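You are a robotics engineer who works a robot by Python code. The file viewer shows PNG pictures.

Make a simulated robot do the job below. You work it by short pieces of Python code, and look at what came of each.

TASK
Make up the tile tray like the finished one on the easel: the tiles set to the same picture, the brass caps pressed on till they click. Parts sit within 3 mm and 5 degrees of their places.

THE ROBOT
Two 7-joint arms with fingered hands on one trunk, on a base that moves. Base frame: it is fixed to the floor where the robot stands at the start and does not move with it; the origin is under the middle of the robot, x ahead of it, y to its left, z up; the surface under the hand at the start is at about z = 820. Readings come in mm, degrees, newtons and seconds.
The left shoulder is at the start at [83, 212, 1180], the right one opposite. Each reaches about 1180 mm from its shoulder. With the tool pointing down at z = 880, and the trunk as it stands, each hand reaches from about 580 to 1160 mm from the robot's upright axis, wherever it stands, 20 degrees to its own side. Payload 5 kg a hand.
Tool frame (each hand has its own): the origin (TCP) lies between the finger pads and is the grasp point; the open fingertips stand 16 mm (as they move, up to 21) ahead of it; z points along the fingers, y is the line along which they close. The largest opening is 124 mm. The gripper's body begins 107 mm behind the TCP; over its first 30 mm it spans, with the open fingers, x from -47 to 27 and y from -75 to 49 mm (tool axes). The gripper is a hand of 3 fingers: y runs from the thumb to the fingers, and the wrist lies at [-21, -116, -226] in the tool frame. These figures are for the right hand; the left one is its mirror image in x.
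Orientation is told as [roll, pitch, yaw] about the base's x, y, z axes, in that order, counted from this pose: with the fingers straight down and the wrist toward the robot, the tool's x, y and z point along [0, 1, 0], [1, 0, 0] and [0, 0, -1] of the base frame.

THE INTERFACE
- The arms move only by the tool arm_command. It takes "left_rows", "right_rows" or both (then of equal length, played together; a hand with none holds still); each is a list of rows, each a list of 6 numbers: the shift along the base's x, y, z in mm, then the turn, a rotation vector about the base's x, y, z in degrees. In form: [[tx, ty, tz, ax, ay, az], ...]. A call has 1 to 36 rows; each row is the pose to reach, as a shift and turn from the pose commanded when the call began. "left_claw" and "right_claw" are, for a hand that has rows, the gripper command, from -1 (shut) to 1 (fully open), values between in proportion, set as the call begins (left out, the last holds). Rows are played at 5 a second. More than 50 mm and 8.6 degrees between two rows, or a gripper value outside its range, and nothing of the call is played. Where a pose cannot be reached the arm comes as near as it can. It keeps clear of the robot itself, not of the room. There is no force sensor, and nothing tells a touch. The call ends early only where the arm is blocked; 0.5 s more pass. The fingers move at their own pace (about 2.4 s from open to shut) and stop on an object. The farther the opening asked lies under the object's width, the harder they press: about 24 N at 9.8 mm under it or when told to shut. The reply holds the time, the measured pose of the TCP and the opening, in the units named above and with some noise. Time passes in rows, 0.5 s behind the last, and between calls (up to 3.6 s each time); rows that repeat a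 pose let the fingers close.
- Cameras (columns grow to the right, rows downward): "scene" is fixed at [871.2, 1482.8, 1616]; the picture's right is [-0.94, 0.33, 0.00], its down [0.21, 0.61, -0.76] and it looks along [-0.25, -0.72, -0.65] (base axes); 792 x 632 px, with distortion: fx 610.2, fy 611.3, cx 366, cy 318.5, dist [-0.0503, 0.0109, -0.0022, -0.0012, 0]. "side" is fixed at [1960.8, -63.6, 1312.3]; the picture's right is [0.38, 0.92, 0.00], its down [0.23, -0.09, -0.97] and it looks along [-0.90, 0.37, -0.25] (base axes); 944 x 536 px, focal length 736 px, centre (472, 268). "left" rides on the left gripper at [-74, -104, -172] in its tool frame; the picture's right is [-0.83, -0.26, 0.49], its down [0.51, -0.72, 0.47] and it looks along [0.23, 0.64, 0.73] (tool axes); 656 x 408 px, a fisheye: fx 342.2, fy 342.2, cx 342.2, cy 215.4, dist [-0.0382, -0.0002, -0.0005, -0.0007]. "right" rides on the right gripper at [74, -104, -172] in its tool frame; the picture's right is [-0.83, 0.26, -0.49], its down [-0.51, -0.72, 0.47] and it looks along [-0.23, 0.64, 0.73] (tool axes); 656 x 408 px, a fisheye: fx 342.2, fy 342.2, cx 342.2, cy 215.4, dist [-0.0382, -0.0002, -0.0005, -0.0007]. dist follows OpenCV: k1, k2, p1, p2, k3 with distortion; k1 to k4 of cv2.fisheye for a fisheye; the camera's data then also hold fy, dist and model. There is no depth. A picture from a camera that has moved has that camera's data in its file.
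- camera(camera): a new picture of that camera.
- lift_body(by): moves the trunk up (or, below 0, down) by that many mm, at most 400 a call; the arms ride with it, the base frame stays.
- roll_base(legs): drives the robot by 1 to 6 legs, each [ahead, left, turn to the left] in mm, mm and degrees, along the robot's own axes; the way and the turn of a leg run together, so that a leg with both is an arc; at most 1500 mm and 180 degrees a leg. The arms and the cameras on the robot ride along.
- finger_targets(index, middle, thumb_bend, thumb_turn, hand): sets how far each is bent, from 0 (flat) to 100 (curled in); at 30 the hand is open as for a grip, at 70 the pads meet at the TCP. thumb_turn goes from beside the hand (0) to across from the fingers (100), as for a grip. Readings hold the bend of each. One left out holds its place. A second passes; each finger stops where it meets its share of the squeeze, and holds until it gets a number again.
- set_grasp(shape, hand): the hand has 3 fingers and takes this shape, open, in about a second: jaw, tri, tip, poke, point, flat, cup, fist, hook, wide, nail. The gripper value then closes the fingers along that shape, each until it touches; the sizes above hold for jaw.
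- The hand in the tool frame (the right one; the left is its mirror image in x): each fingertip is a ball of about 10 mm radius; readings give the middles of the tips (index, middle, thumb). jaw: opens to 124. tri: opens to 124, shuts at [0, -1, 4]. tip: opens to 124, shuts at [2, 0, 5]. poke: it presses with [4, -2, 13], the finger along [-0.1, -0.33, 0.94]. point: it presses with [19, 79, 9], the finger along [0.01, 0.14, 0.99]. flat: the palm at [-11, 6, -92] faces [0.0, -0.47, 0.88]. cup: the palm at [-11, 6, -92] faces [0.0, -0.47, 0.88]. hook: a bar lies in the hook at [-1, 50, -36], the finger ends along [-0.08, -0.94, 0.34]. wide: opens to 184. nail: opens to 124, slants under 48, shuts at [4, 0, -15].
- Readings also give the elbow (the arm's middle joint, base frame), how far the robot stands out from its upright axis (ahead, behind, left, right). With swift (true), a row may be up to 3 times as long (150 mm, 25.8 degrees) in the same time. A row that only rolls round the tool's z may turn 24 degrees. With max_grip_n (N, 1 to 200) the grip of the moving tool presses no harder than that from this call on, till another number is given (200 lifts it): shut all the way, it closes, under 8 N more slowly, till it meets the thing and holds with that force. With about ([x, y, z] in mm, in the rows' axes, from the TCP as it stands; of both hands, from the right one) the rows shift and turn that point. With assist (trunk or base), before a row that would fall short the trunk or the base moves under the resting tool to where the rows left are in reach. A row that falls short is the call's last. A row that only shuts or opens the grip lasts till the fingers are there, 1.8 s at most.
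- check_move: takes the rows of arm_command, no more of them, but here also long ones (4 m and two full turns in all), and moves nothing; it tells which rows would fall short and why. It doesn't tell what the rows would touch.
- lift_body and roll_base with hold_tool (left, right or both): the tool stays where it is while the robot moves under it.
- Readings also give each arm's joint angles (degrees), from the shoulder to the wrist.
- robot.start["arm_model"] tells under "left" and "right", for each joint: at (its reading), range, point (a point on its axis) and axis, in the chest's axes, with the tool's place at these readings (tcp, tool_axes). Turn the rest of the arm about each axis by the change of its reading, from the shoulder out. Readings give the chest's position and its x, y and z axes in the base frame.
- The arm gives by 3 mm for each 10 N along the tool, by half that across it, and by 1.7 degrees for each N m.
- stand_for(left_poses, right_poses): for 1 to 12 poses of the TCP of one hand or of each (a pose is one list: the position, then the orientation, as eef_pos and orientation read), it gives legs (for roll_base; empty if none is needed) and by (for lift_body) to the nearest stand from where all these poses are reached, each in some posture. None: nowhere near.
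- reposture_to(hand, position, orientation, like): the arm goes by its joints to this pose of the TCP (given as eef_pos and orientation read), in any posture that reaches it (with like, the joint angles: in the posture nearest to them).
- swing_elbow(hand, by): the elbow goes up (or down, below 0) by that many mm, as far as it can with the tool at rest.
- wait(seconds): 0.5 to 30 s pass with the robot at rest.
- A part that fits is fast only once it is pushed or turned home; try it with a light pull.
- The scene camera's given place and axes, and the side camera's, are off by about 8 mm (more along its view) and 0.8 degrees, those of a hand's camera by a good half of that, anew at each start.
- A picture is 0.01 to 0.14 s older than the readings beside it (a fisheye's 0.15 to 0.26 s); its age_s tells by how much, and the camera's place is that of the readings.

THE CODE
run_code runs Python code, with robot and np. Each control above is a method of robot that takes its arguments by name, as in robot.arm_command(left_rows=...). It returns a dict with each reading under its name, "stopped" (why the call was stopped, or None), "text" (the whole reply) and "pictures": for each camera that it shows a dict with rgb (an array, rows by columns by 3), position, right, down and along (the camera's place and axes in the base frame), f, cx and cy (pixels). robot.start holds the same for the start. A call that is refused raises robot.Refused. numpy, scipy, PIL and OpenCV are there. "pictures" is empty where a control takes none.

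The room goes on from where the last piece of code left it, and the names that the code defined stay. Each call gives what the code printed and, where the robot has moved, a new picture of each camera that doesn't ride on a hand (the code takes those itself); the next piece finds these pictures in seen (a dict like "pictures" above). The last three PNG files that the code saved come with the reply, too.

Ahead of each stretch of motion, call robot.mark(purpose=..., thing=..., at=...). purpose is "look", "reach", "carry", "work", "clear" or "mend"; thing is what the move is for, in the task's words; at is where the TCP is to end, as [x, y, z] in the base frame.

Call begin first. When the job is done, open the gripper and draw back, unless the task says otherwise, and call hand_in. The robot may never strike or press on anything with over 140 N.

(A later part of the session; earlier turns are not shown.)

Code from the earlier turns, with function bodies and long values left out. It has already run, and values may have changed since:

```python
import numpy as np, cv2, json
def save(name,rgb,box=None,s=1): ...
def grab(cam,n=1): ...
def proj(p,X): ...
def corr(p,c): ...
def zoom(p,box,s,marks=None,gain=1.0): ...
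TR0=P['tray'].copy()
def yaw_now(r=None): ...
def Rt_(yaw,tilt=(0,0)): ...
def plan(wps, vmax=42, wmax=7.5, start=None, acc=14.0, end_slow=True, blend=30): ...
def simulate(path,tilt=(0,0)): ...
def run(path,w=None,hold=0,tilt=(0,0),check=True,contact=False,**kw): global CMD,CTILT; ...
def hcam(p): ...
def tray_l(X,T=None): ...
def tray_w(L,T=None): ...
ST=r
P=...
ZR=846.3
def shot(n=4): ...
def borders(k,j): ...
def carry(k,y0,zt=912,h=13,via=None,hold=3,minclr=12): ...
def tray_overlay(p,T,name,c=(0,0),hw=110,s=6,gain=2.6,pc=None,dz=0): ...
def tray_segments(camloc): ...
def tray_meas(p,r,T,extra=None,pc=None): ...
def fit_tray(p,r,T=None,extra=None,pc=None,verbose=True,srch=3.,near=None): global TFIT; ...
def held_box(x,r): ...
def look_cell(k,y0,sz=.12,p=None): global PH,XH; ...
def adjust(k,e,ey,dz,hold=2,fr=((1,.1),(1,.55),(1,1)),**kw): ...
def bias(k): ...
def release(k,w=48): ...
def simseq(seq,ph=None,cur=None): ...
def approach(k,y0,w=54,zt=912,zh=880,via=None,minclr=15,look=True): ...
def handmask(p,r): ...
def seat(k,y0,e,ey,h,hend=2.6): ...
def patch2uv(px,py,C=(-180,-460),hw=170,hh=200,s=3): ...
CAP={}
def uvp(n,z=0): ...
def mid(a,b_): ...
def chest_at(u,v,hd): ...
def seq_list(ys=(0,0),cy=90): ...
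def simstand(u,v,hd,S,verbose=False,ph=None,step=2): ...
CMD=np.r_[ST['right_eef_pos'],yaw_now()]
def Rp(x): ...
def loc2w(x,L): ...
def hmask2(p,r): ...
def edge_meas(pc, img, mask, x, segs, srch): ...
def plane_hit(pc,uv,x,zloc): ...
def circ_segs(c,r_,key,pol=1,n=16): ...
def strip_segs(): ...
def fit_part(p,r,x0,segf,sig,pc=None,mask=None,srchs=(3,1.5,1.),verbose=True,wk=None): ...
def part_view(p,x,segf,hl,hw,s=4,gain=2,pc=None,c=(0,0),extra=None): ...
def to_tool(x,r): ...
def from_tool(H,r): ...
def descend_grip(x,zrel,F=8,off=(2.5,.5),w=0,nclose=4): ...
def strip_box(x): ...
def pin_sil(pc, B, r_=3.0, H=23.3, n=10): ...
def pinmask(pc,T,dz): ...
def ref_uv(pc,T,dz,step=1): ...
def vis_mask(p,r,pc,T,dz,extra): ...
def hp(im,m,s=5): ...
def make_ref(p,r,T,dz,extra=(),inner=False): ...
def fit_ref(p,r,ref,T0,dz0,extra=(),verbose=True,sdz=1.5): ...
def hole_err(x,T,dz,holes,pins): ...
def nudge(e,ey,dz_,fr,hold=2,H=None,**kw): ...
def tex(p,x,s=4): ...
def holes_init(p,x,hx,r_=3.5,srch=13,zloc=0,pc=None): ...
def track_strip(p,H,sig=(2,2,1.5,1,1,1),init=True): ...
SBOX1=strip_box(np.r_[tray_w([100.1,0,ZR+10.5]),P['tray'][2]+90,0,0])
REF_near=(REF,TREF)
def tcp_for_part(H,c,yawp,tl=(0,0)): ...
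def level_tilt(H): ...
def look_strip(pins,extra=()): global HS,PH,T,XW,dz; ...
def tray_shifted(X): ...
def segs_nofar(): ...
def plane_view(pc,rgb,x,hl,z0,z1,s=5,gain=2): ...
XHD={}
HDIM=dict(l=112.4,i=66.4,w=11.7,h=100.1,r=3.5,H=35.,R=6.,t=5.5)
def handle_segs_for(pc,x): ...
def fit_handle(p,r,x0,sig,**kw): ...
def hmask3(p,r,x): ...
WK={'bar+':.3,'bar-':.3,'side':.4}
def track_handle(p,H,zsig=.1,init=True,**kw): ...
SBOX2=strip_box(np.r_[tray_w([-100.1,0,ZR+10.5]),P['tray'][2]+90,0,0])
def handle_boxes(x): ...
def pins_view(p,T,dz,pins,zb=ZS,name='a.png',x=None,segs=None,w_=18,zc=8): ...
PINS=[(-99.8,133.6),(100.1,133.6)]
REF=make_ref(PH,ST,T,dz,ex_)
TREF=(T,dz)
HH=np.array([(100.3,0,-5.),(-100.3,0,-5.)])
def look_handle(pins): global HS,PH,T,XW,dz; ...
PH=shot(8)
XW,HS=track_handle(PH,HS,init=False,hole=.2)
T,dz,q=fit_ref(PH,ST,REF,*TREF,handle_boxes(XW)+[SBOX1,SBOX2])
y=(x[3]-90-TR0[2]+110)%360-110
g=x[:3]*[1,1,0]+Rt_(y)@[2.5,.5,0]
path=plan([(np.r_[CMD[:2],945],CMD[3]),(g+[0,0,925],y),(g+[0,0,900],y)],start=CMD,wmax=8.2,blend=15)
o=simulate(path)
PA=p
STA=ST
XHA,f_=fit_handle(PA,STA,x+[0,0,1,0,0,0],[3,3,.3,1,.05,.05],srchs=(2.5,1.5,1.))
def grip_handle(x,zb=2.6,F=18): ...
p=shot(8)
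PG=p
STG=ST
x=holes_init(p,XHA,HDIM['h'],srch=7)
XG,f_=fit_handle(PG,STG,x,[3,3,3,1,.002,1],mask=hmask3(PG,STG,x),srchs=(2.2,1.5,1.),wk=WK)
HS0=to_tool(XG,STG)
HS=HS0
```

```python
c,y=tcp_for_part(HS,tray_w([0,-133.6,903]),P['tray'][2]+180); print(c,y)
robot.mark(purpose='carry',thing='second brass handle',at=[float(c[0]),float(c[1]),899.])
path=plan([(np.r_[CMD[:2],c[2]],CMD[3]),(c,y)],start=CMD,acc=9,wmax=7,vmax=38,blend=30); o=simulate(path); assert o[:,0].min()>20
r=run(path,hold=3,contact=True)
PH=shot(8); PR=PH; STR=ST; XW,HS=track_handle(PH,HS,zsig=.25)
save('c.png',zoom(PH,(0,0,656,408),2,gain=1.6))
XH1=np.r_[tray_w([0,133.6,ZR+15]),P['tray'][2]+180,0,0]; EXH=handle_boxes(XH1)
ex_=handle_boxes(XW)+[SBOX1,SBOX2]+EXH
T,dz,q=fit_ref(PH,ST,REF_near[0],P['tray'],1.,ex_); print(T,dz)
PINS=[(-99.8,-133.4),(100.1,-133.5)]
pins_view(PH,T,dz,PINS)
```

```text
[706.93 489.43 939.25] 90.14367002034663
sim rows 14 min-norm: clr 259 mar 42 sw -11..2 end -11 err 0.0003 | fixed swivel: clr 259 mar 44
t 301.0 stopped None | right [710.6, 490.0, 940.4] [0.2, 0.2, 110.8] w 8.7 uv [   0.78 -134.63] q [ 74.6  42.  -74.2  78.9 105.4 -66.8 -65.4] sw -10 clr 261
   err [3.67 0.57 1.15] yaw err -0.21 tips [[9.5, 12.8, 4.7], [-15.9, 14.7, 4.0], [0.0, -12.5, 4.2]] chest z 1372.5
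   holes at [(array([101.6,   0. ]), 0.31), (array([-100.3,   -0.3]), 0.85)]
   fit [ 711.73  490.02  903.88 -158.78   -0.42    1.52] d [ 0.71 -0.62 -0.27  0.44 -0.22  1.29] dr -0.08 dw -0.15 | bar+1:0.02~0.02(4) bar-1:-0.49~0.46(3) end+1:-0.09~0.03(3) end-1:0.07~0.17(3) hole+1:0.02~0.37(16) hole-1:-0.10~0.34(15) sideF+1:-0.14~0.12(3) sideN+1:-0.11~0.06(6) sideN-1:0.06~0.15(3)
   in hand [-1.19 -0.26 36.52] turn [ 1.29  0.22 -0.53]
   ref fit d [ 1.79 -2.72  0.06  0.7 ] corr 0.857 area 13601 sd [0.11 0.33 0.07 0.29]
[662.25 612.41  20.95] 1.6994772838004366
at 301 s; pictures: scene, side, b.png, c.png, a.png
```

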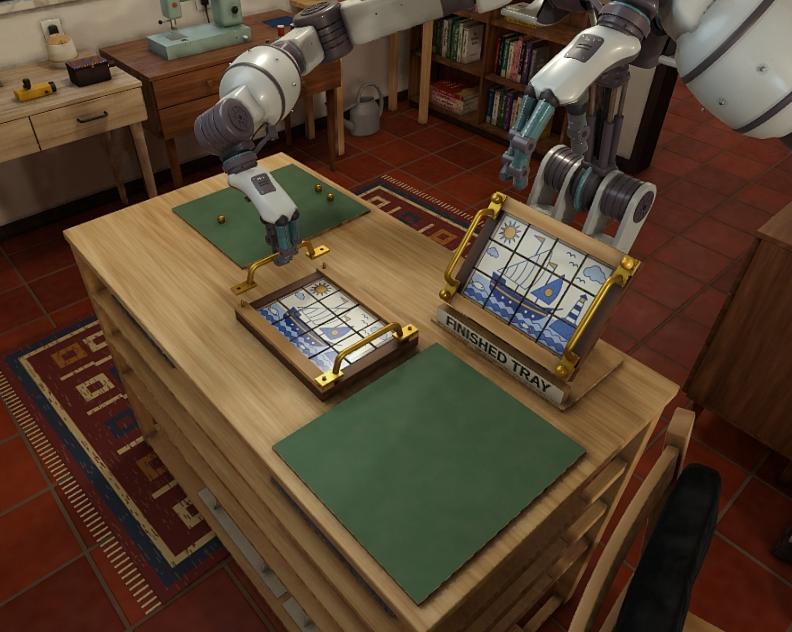

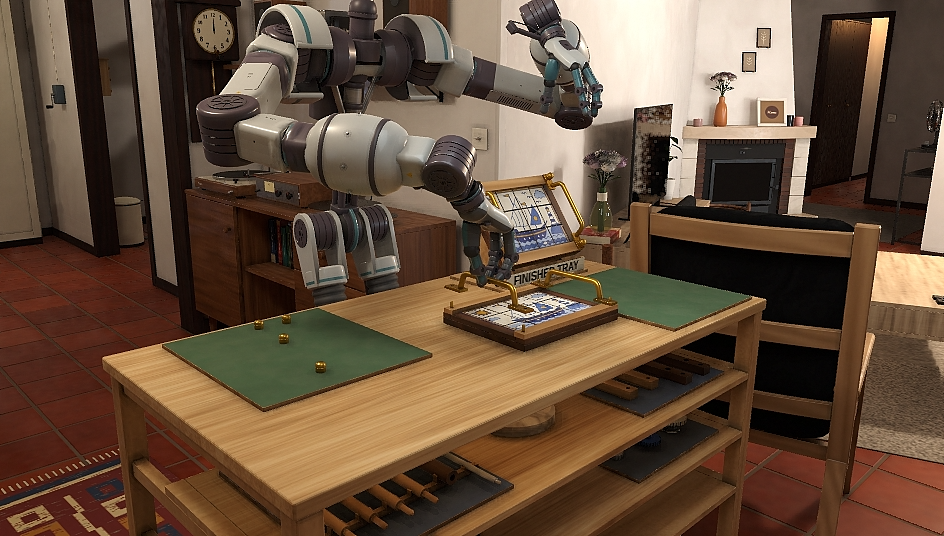

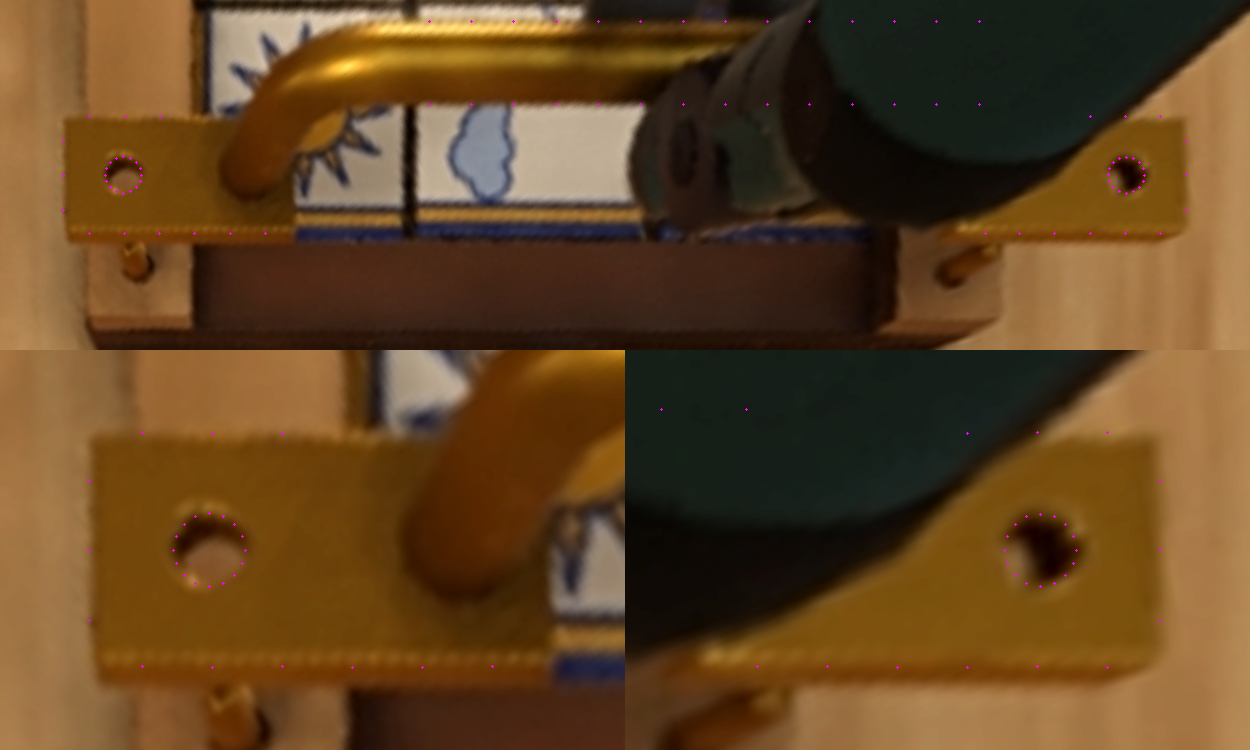

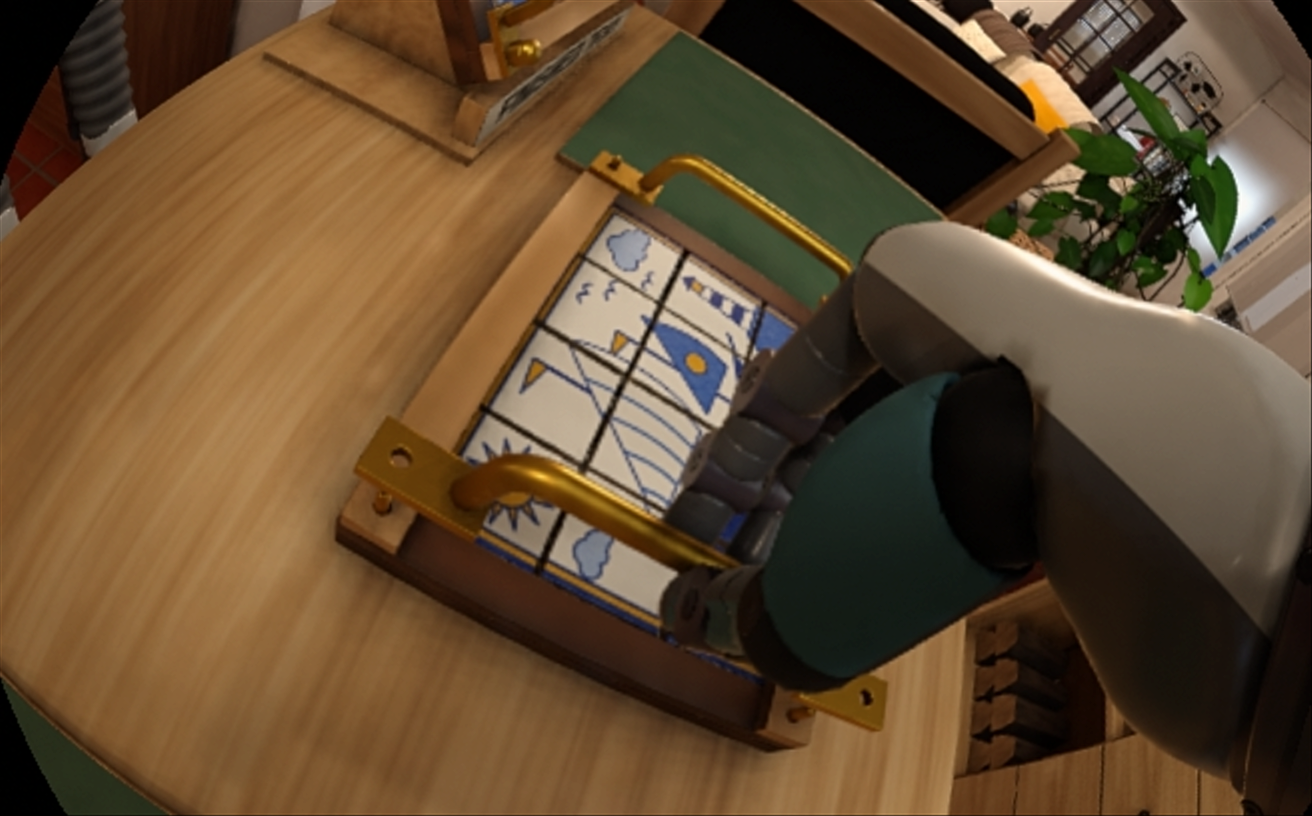

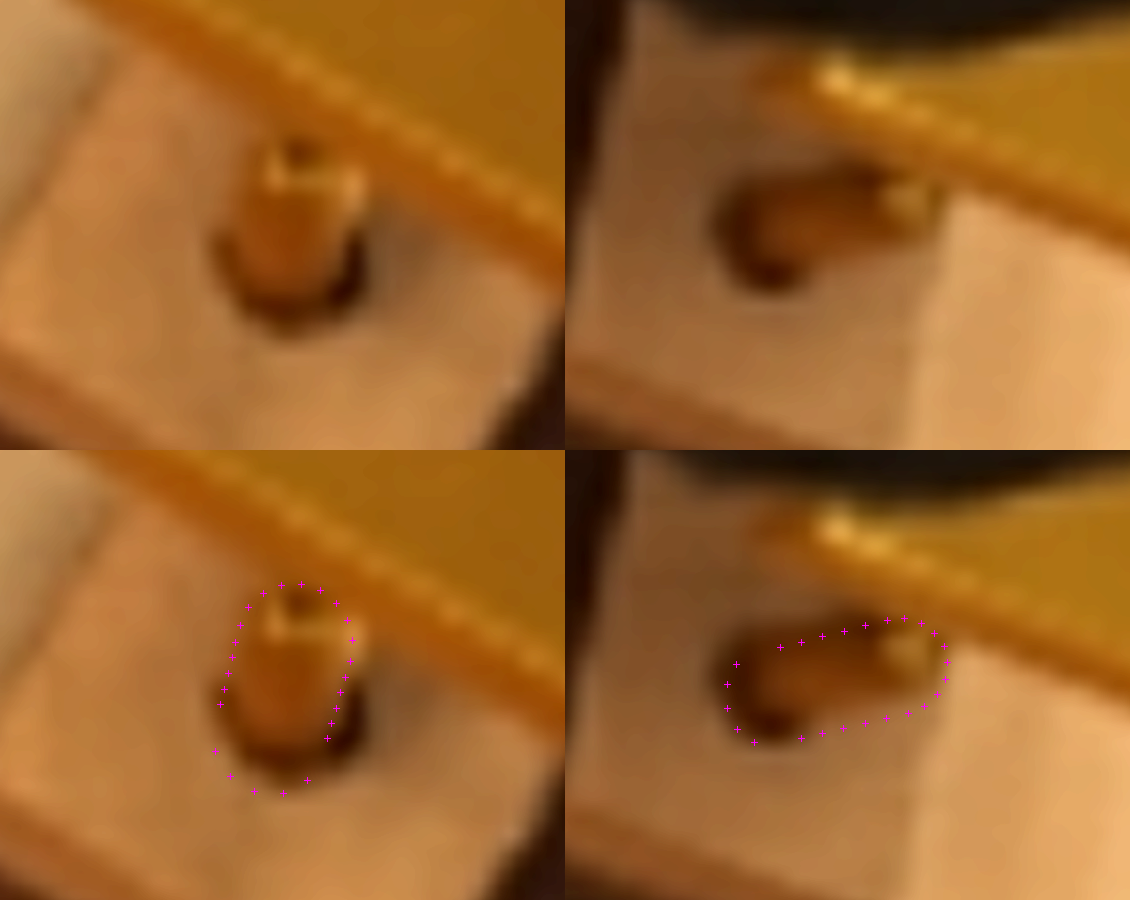

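```python
T=np.r_[tray_w([.2,.9,0],T)[:2],T[2]]
pins_view(PH,T,dz,PINS,name='c.png')
REF=make_ref(PH,ST,T,dz,ex_); TREF=(T,dz); REF_hm=(REF,TREF)
e,ey,hb=hole_err(XW,T,dz,HH,PINS)
HS0=(np.r_[HS0[0][:2],36.35],HS0[1])
nudge(e*.9,ey*.85,24.5+2.5-hb.min(),((.5,.15),(1,.45),(1,.75),(1,.93),(1,1)),H=HS)
e,ey,hb=look_handle(PINS)
```

```text
>> holes off pins [ 1.71 -0.07] [2.4  0.92] mean [2.06 0.43] yaw 0.28 undersides above rim [51.63 50.14]
t 302.5 stopped None | right [706.5, 488.4, 916.4] [0.2, 0.2, 110.8] w 8.7 uv [  -3.62 -134.66] q [ 72.8  41.5 -74.1  78.1 104.7 -65.7 -66.6] sw -10 clr 256
   err [ 1.16 -0.02  0.29] yaw err 0.03 tips [[9.5, 12.8, 4.7], [-15.9, 14.7, 4.0], [0.0, -12.5, 4.2]] chest z 1372.5
   holes at [(array([100.6,  -0.7]), 0.65), (array([-100.6,   -0.3]), 0.97)]
   fit [ 707.71  488.51  880.04 -158.74   -0.61    1.45] d [ 0.27 -0.38 -0.01  0.14 -0.18 -0.07] dr -0.13 dw -0.09 | bar+1:0.01~0.09(4) bar-1:-0.70~0.39(3) end+1:0.00~0.02(3) end-1:0.04~0.13(3) hole+1:0.04~0.30(16) hole-1:-0.04~0.30(15) sideF+1:-0.58~0.11(3) sideN+1:-0.04~0.09(5) sideN-1:0.06~0.08(3)
   in hand [-1.3  -0.2  36.36] turn [ 1.22  0.4  -0.57]
   ref fit d [-1.18 -0.38  0.02  0.7 ] corr 0.934 area 18344 sd [0.05 0.15 0.04 0.14]
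   >> holes off pins [-1.4  -0.14] [-0.71  0.93] mean [-1.05  0.4 ] yaw 0.30 undersides above rim [27.4  25.27]
at 303 s; pictures: scene, side, c.png, b.png
```

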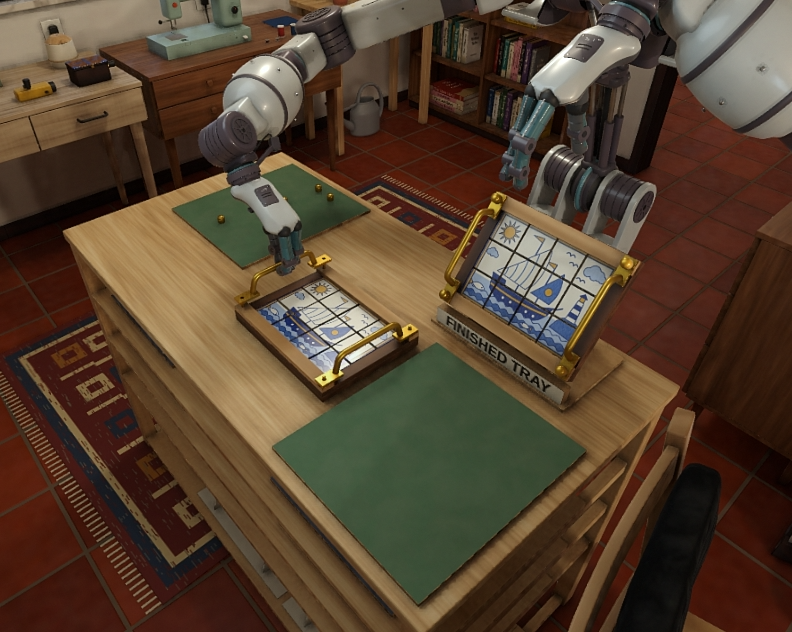

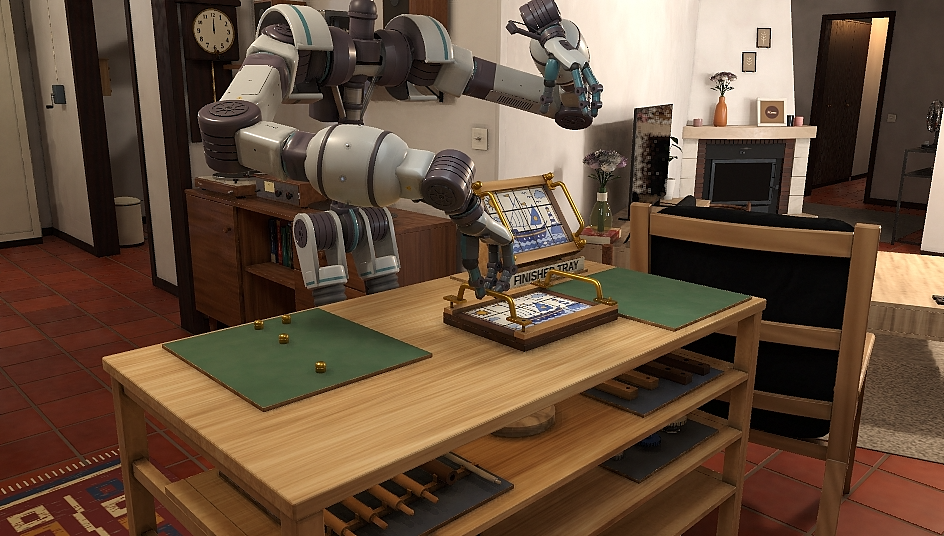

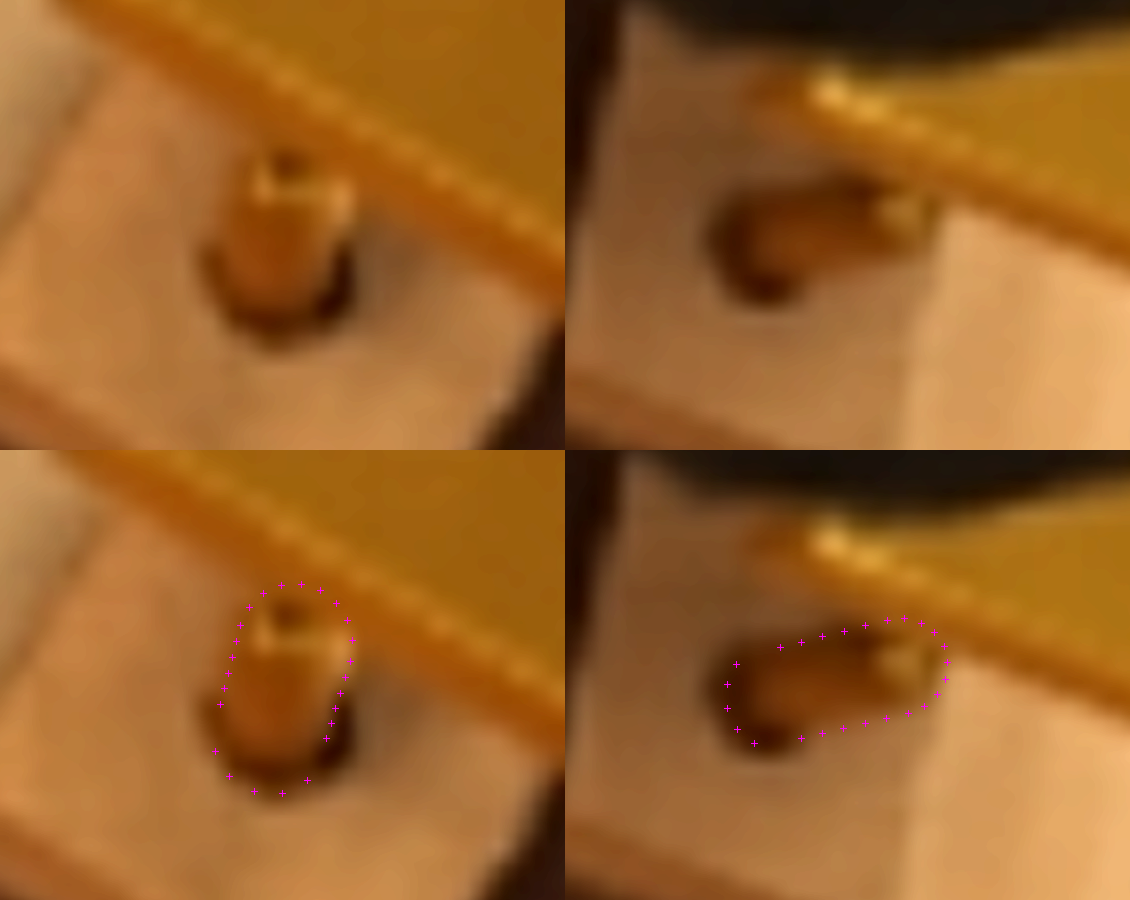

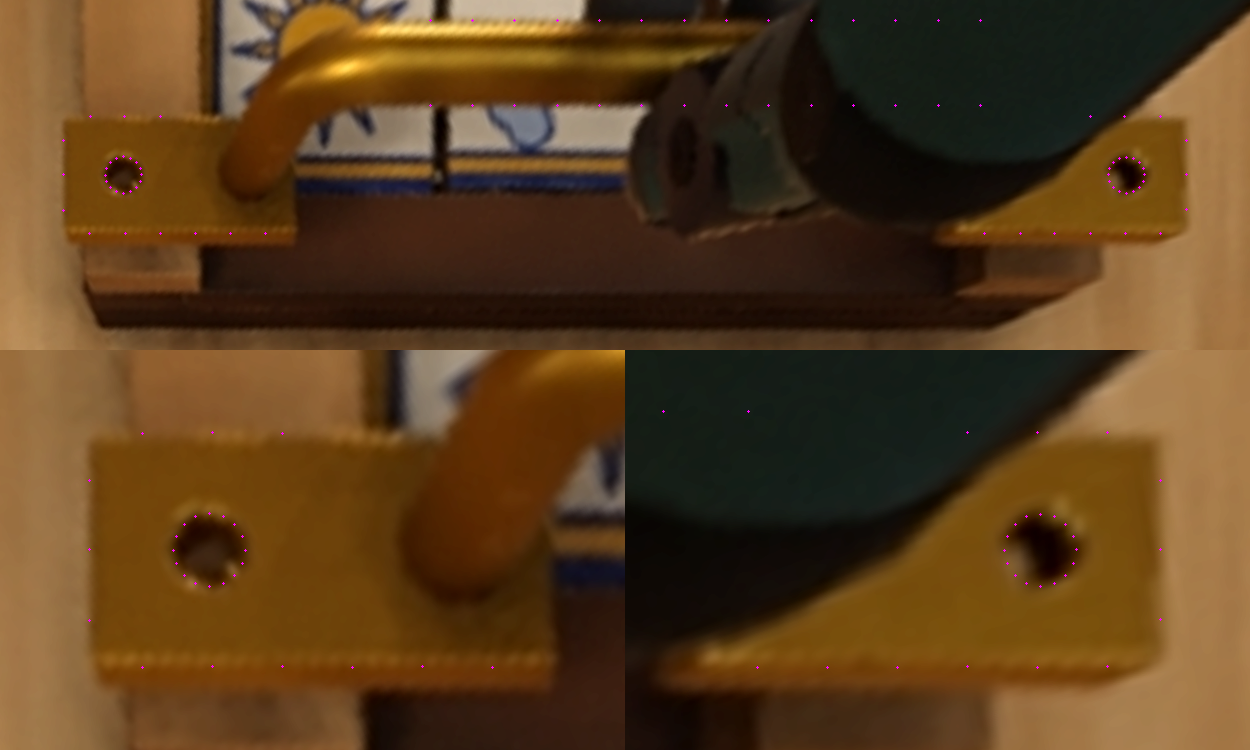

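```python
nudge(np.array([-.85,.35]),.22,-5.5,((.7,0),(1,.05),(1,.35),(1,.7),(1,1)),H=HS)
e,ey,hb=look_handle(PINS)
```

```text
t 304.0 stopped None | right [706.7, 489.1, 910.1] [0.2, 0.1, 110.3] w 8.8 uv [  -3.19 -134.08] q [ 72.4  41.3 -74.   77.6 104.5 -65.3 -66.6] sw -10 clr 256
   err [ 0.45  0.7  -0.51] yaw err -0.25 tips [[9.5, 12.8, 4.7], [-15.9, 14.7, 4.0], [0.0, -12.5, 4.2]] chest z 1372.5
   holes at [(array([100.3,  -0.7]), 0.73), (array([-101.6,   -1. ]), 0.87)]
   fit [ 707.88  489.66  873.77 -159.09   -0.27    0.5 ] d [-0.34 -0.61  0.03  0.05  0.34 -0.85] dr -0.16 dw -0.09 | bar+1:-0.14~0.07(4) bar-1:-0.64~0.09(3) end+1:0.05~0.02(3) end-1:-0.33~0.25(3) hole+1:0.09~0.13(16) hole-1:-0.18~0.26(16) sideF+1:-0.44~0.19(3) sideN+1:-0.06~0.10(6) sideN-1:0.24~0.04(3)
   in hand [-1.42  0.18 36.33] turn [ 0.37  0.06 -0.72]
   ref fit d [-2.44  0.51  0.01 -0.1 ] corr 0.935 area 18158 sd [0.06 0.16 0.04 0.14]
   >> holes off pins [0.08 0.26] [0.77 0.16] mean [0.43 0.21] yaw -0.03 undersides above rim [21.33 20.4 ]
at 304 s; pictures: scene, side, b.png
```

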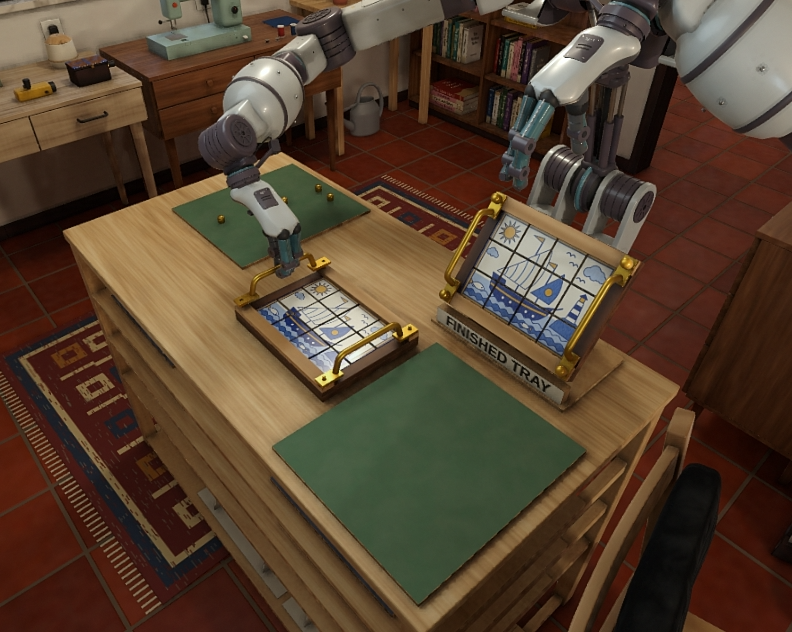

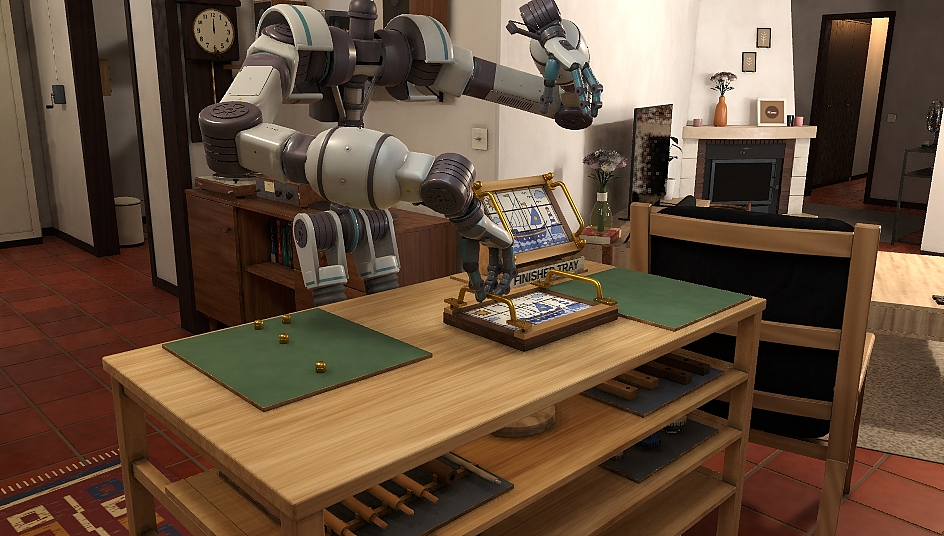

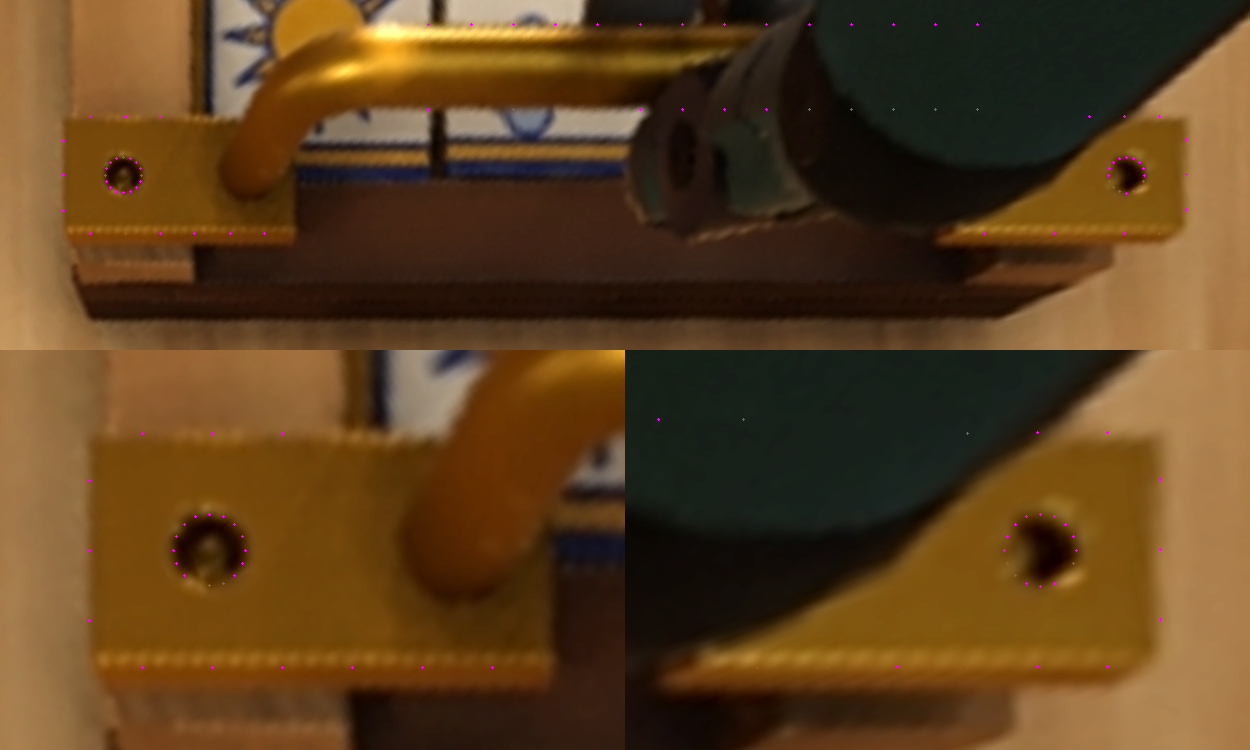

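```python
print(CMD, HS)
r=nudge(np.array([.25,.1]),0,-10.8,((1,.15),(1,.42),(1,.7),(1,.9),(1,1)),H=HS)
print(CMD)
p=shot()
im=zoom(p,(130,170,490,408),3.5,gain=1.8)
import inspect
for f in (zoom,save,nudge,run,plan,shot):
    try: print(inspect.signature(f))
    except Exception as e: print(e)
```

```text
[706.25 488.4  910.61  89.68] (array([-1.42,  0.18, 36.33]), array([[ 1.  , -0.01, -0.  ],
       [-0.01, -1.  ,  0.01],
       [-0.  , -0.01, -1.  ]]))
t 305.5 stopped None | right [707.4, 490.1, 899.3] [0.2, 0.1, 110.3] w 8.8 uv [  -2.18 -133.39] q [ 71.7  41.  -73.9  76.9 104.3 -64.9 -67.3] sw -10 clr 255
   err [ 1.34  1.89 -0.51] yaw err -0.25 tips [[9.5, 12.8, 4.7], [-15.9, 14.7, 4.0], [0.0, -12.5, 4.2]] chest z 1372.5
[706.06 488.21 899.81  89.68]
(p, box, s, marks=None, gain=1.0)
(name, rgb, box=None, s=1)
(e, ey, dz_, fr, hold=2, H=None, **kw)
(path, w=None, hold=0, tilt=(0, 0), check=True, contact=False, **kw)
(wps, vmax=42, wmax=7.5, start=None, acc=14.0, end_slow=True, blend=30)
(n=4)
at 306 s; pictures: scene, side
```

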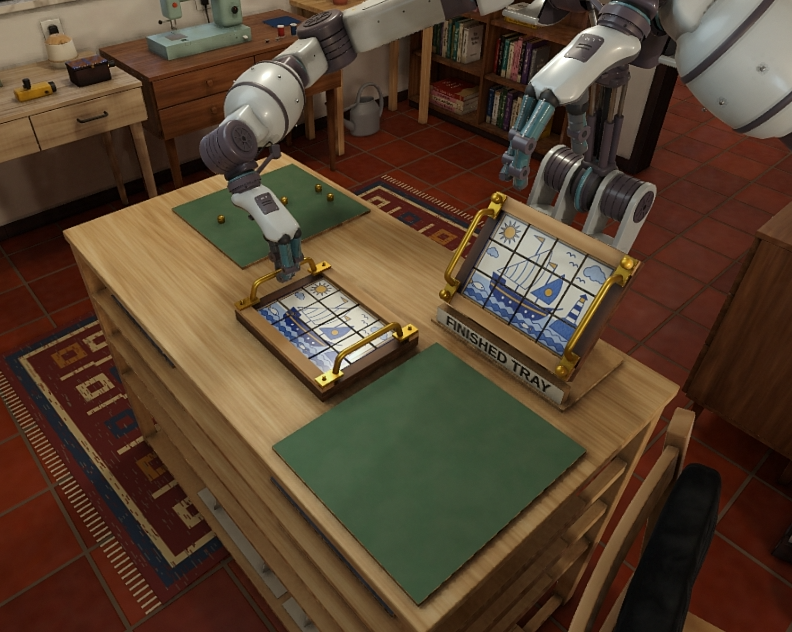

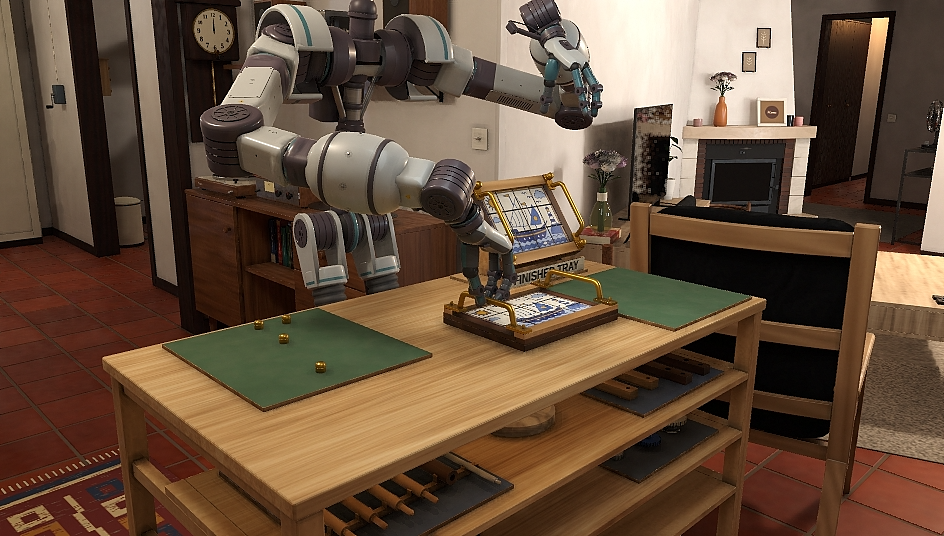

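```python
print(type(im), getattr(im,'shape',None), getattr(im,'size',None))
try:
    save('z1.png',np.array(im))
except Exception as e:
    print(e)
try:
    out=look_handle(PINS)
    print(out)
except Exception as e:
    print('ERR',e)
```

```text
<class 'numpy.ndarray'> (833, 1260, 3) 3148740
   holes at [(array([99. ,  1.3]), 0.52), (array([-102. ,    0.3]), 0.53)]
   fit [ 708.58  490.61  862.95 -159.29    0.53   -1.91] d [-1.69  0.19  0.01 -0.48  0.8  -2.41] dr 0.16 dw -0.15 | bar+1:-0.02~0.20(4) bar-1:-0.75~0.01(3) end+1:0.22~0.07(3) end-1:-0.67~0.37(3) hole+1:-0.03~0.51(16) hole-1:0.18~0.44(16) sideF+1:-0.87~0.06(3) sideN+1:-0.09~0.06(6) sideN-1:0.27~0.04(3)
   in hand [-1.41  0.13 36.34] turn [-2.04 -0.73 -0.52]
   ref fit d [-1.45  1.12  0.01  0.08] corr 0.935 area 17753 sd [0.06 0.2  0.04 0.17]
   >> holes off pins [0.   1.26] [0.69 0.42] mean [0.35 0.84] yaw -0.24 undersides above rim [ 8.94 10.81]
(array([0.35, 0.84]), np.float64(-0.24040430456758322), array([ 8.94, 10.81]))
at 306 s; pictures: z1.png, b.png
```

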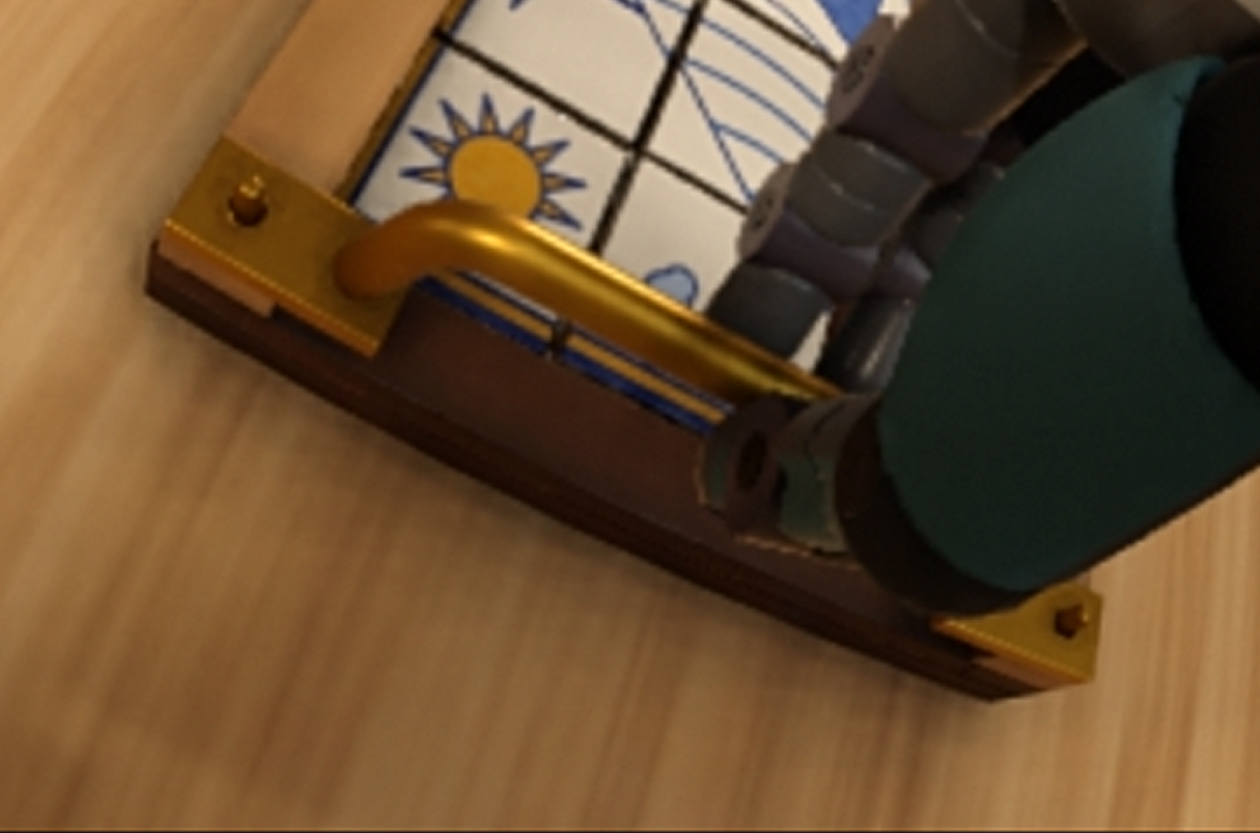

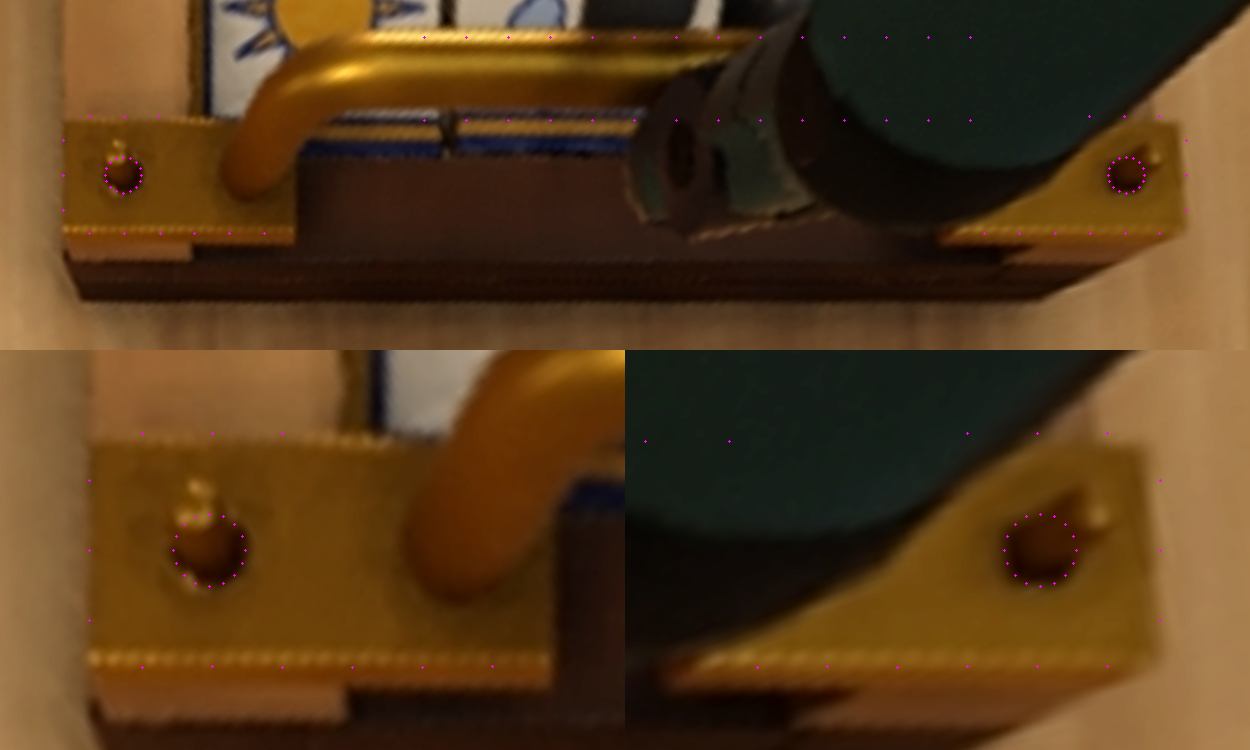

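```python
ps=corr(grab('side',6),P['c_side']); pc=corr(grab('scene',6),P['c_scene'])
print(CAP)
rows=[]
for p_,hw in ((ps,16),(pc,16)):
    row=[]
    for k in ('c1','c2','c3','c4'):
        q=np.ravel(proj(p_,np.array(CAP[k])))
        x0,y0=int(round(q[0]))-hw,int(round(q[1]))-hw
        row.append(zoom(p_,(x0,y0,x0+2*hw,y0+2*hw),10,marks=[q],gain=1.3))
    rows.append(np.hstack(row))
save('caps.png',np.vstack(rows))
```

```text
{'c1': array([790.83, 149.28, 836.32]), 'c2': array([623.12, 112.59, 836.31]), 'c3': array([522.19,  78.76, 835.65]), 'c4': array([506.21, 135.2 , 835.99])}
at 306 s; pictures: caps.png
```

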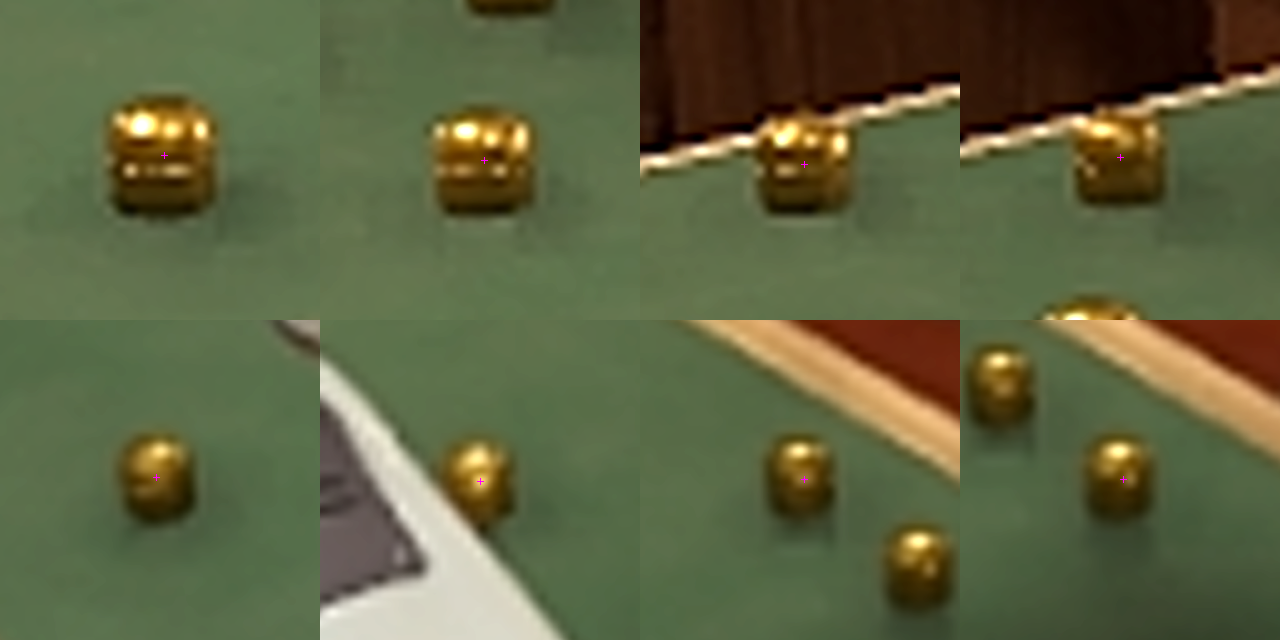

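```python
T=np.array(P['tray'],float); print(T, yaw_now(), CMD)
print(Rt_(90), Rt_(100))
PIN={'A':(-99.8,133.5),'B':(100.1,133.6),'C':(-99.8,-133.5),'D':(100.1,-133.6)}
print(tray_w(np.array([-99.8,133.5]),T), tray_l(np.array([706,488.]),T))
def pinw(k,T_=None):
    return np.ravel(tray_w(np.array(PIN[k],float),T if T_ is None else T_))[:2]
seq=[('c4','A',100),('c3','B',80),('c2','C',100),('c1','D',80)]
wps=[[CMD[0],CMD[1],945,CMD[3]]]
for c,k,y in seq:
    wps+=[[CAP[c][0],CAP[c][1],930,y],[CAP[c][0],CAP[c][1],843,y],[CAP[c][0],CAP[c][1],940,y],[*pinw(k),940,y],[*pinw(k),872,y],[*pinw(k),945,y]]
path=plan(wps,start=CMD)
S=simulate(path)
print(len(path)); print(np.round(np.c_[np.array(path),np.array(S)[:,:2]][::3],0))
```

```text
[660.45 615.12  20.89] 89.43170242003583 [706.06 488.21 899.81  89.68]
[[-0.93 -0.36  0.  ]
 [-0.36  0.93  0.  ]
 [ 0.    0.   -1.  ]] [[-0.86 -0.51  0.  ]
 [-0.51  0.86  0.  ]
 [ 0.    0.   -1.  ]]
Traceback (most recent call last):
  File "code155", line 4, in <module>
    print(tray_w(np.array([-99.8,133.5]),T), tray_l(np.array([706,488.]),T))
          ~~~~~~^^^^^^^^^^^^^^^^^^^^^^^^^^^
  File "code32", line 5, in tray_w
    T=P['tray'] if T is None else T; return np.asarray(L,float)@rz(T[2]).T+[T[0],T[1],0]
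                                            ~~~~~~~~~~~~~~~~~~~^~~~~~~~~~~
ValueError: matmul: Input operand 1 has a mismatch in its core dimension 0, with gufunc signature (n?,k),(k,m?)->(n?,m?) (size 3 is different from 2)
at 306 s; pictures: none, as the robot has not moved
```

```python
def pinw(k,T_=None,z=0):
    return np.ravel(tray_w(np.array([*PIN[k],z],float),T if T_ is None else T_))[:2]
seq=[('c4','A',100),('c3','B',80),('c2','C',100),('c1','D',80)]
wps=[[CMD[0],CMD[1],945,CMD[3]]]
for c,k,y in seq:
    wps+=[[CAP[c][0],CAP[c][1],930,y],[CAP[c][0],CAP[c][1],843,y],[CAP[c][0],CAP[c][1],940,y],[*pinw(k),940,y],[*pinw(k),872,y],[*pinw(k),945,y]]
path=plan(wps,start=CMD)
S=simulate(path)
print(len(path)); print(np.round(np.c_[np.array(path),np.array(S)[:,:2]][::3],0))
```

```text
Traceback (most recent call last):
  File "code156", line 7, in <module>
    path=plan(wps,start=CMD)
  File "code24", line 13, in plan
    W=[p0]+[np.r_[p,y] for p,y in wps]
                           ^^^
ValueError: too many values to unpack (expected 2)
at 306 s; pictures: none, as the robot has not moved
```

```python
wps=[((CMD[0],CMD[1],945),CMD[3])]
for c,k,y in seq:
    cx,cy=CAP[c][:2]; px,py=pinw(k)
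    wps+=[((cx,cy,930),y),((cx,cy,843),y),((cx,cy,940),y),((px,py,940),y),((px,py,872),y),((px,py,945),y)]
path=plan(wps,start=CMD)
S=simulate(path)
print(len(path)); print(np.round(np.c_[np.array(path),np.array(S)[:,:2]][::3],0))
```

```text
sim rows 123 min-norm: clr 30 mar 29 sw -20..23 end -16 err 0.0002 | fixed swivel: clr 30 mar 28
123
[[706. 488. 908.  90. 255.  50.]
 [670. 424. 942.  92. 269.  48.]
 [608. 316. 938.  95. 315.  45.]
 [547. 207. 933.  98. 386.  37.]
 [506. 135. 877. 100. 441.  38.]
 [507. 171. 940. 100. 407.  33.]
 [510. 296. 940. 100. 289.  30.]
 [513. 421. 940. 100. 177.  33.]
 [516. 546. 940. 100.  79.  39.]
 [519. 671. 940. 100.  41.  49.]
 [520. 698. 936. 100.  60.  50.]
 [520. 575. 942.  96.  59.  40.]
 [521. 450. 939.  92. 156.  32.]
 [521. 325. 936.  88. 268.  29.]
 [522. 200. 933.  84. 386.  31.]
 [522.  81. 915.  80. 497.  37.]
 [523.  82. 926.  80. 497.  37.]
 [553. 197. 940.  80. 399.  34.]
 [585. 318. 940.  80. 303.  37.]
 [617. 439. 940.  80. 227.  43.]
 [649. 560. 940.  80. 184.  54.]
 [681. 680. 940.  80. 212.  49.]
 [706. 776. 902.  80. 216.  34.]
 [698. 712. 944.  82. 236.  44.]
 [683. 588. 941.  86. 206.  51.]
 [667. 464. 938.  89. 241.  49.]
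 [652. 340. 935.  93. 318.  46.]
 [636. 216. 932.  97. 415.  42.]
 [623. 113. 898. 100. 501.  40.]
 [623. 127. 937. 100. 489.  38.]
 [620. 252. 940. 100. 376.  41.]
 [617. 377. 940. 100. 269.  44.]
 [615. 455. 893. 100. 198.  47.]
 [657. 382. 941.  95. 290.  44.]
 [719. 273. 936.  88. 411.  42.]
 [782. 165. 929.  81. 491.  38.]
 [791. 149. 904.  80. 489.  39.]
 [794. 249. 940.  80. 479.  41.]
 [797. 374. 940.  80. 401.  44.]
 [801. 499. 940.  80. 347.  47.]
 [802. 526. 925.  80. 338.  48.]]
at 306 s; pictures: none, as the robot has not moved
```

```python
robot.mark(purpose='clear',thing='second handle',at=[float(CMD[0]),float(CMD[1]),945.])
r=run(np.array([CMD]*3),w=32,contact=True,check=False)
c=CAP['c4']
Rr=Rt_(97)
off=Rr@np.array([-3.2,2.0,0])
tgt=np.array([c[0]-off[0],c[1]-off[1]])
robot.mark(purpose='reach',thing='brass cap 1',at=[float(tgt[0]),float(tgt[1]),843.5])
path=plan([((CMD[0],CMD[1],945),CMD[3]),((tgt[0]+20,tgt[1]+40,935),97),((tgt[0],tgt[1],912),97)],start=CMD,blend=15)
print(np.round(path,0))
r=run(path,hold=2)
p=shot(); pc_=hcam(p)
save('h.png',zoom(pc_,(0,0,656,408),2,marks=[np.ravel(proj(pc_,CAP[k])) for k in CAP],gain=1.5))
```

```text
t 306.6 stopped None | right [707.6, 490.1, 899.7] [0.2, 0.1, 110.3] w 26.3 uv [  -1.99 -133.46] q [ 71.7  41.  -73.9  76.9 104.3 -64.9 -67.3] sw -10 clr 255
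   err [ 1.54  1.89 -0.11] yaw err -0.25 tips [[9.5, 22.5, 5.4], [-16.0, 23.1, 5.1], [-0.1, -23.6, 2.5]] chest z 1372.5
[[706. 488. 908.  90.]
 [706. 488. 928.  90.]
 [695. 468. 944.  90.]
 [675. 434. 943.  91.]
 [656. 400. 942.  92.]
 [636. 367. 941.  92.]
 [617. 333. 940.  93.]
 [597. 299. 939.  94.]
 [578. 265. 938.  95.]
 [558. 231. 937.  96.]
 [539. 197. 936.  96.]
 [522. 167. 932.  97.]
 [512. 147. 921.  97.]
 [506. 135. 914.  97.]
 [504. 132. 912.  97.]]
t 310.2 stopped None | right [502.9, 130.0, 911.2] [0.0, -0.2, 117.9] w 33.1 uv [-321.54 -397.02] q [ 54.1  86.4 -71.9 108.7 119.7 -61.1 -94.4] sw 16 clr 444
   err [-1.41 -1.94 -0.8 ] yaw err 0.03 tips [[9.1, 26.0, 5.3], [-16.6, 25.4, 5.3], [0.9, -27.1, 3.1]] chest z 1372.6
at 310 s; pictures: scene, side, h.png
```

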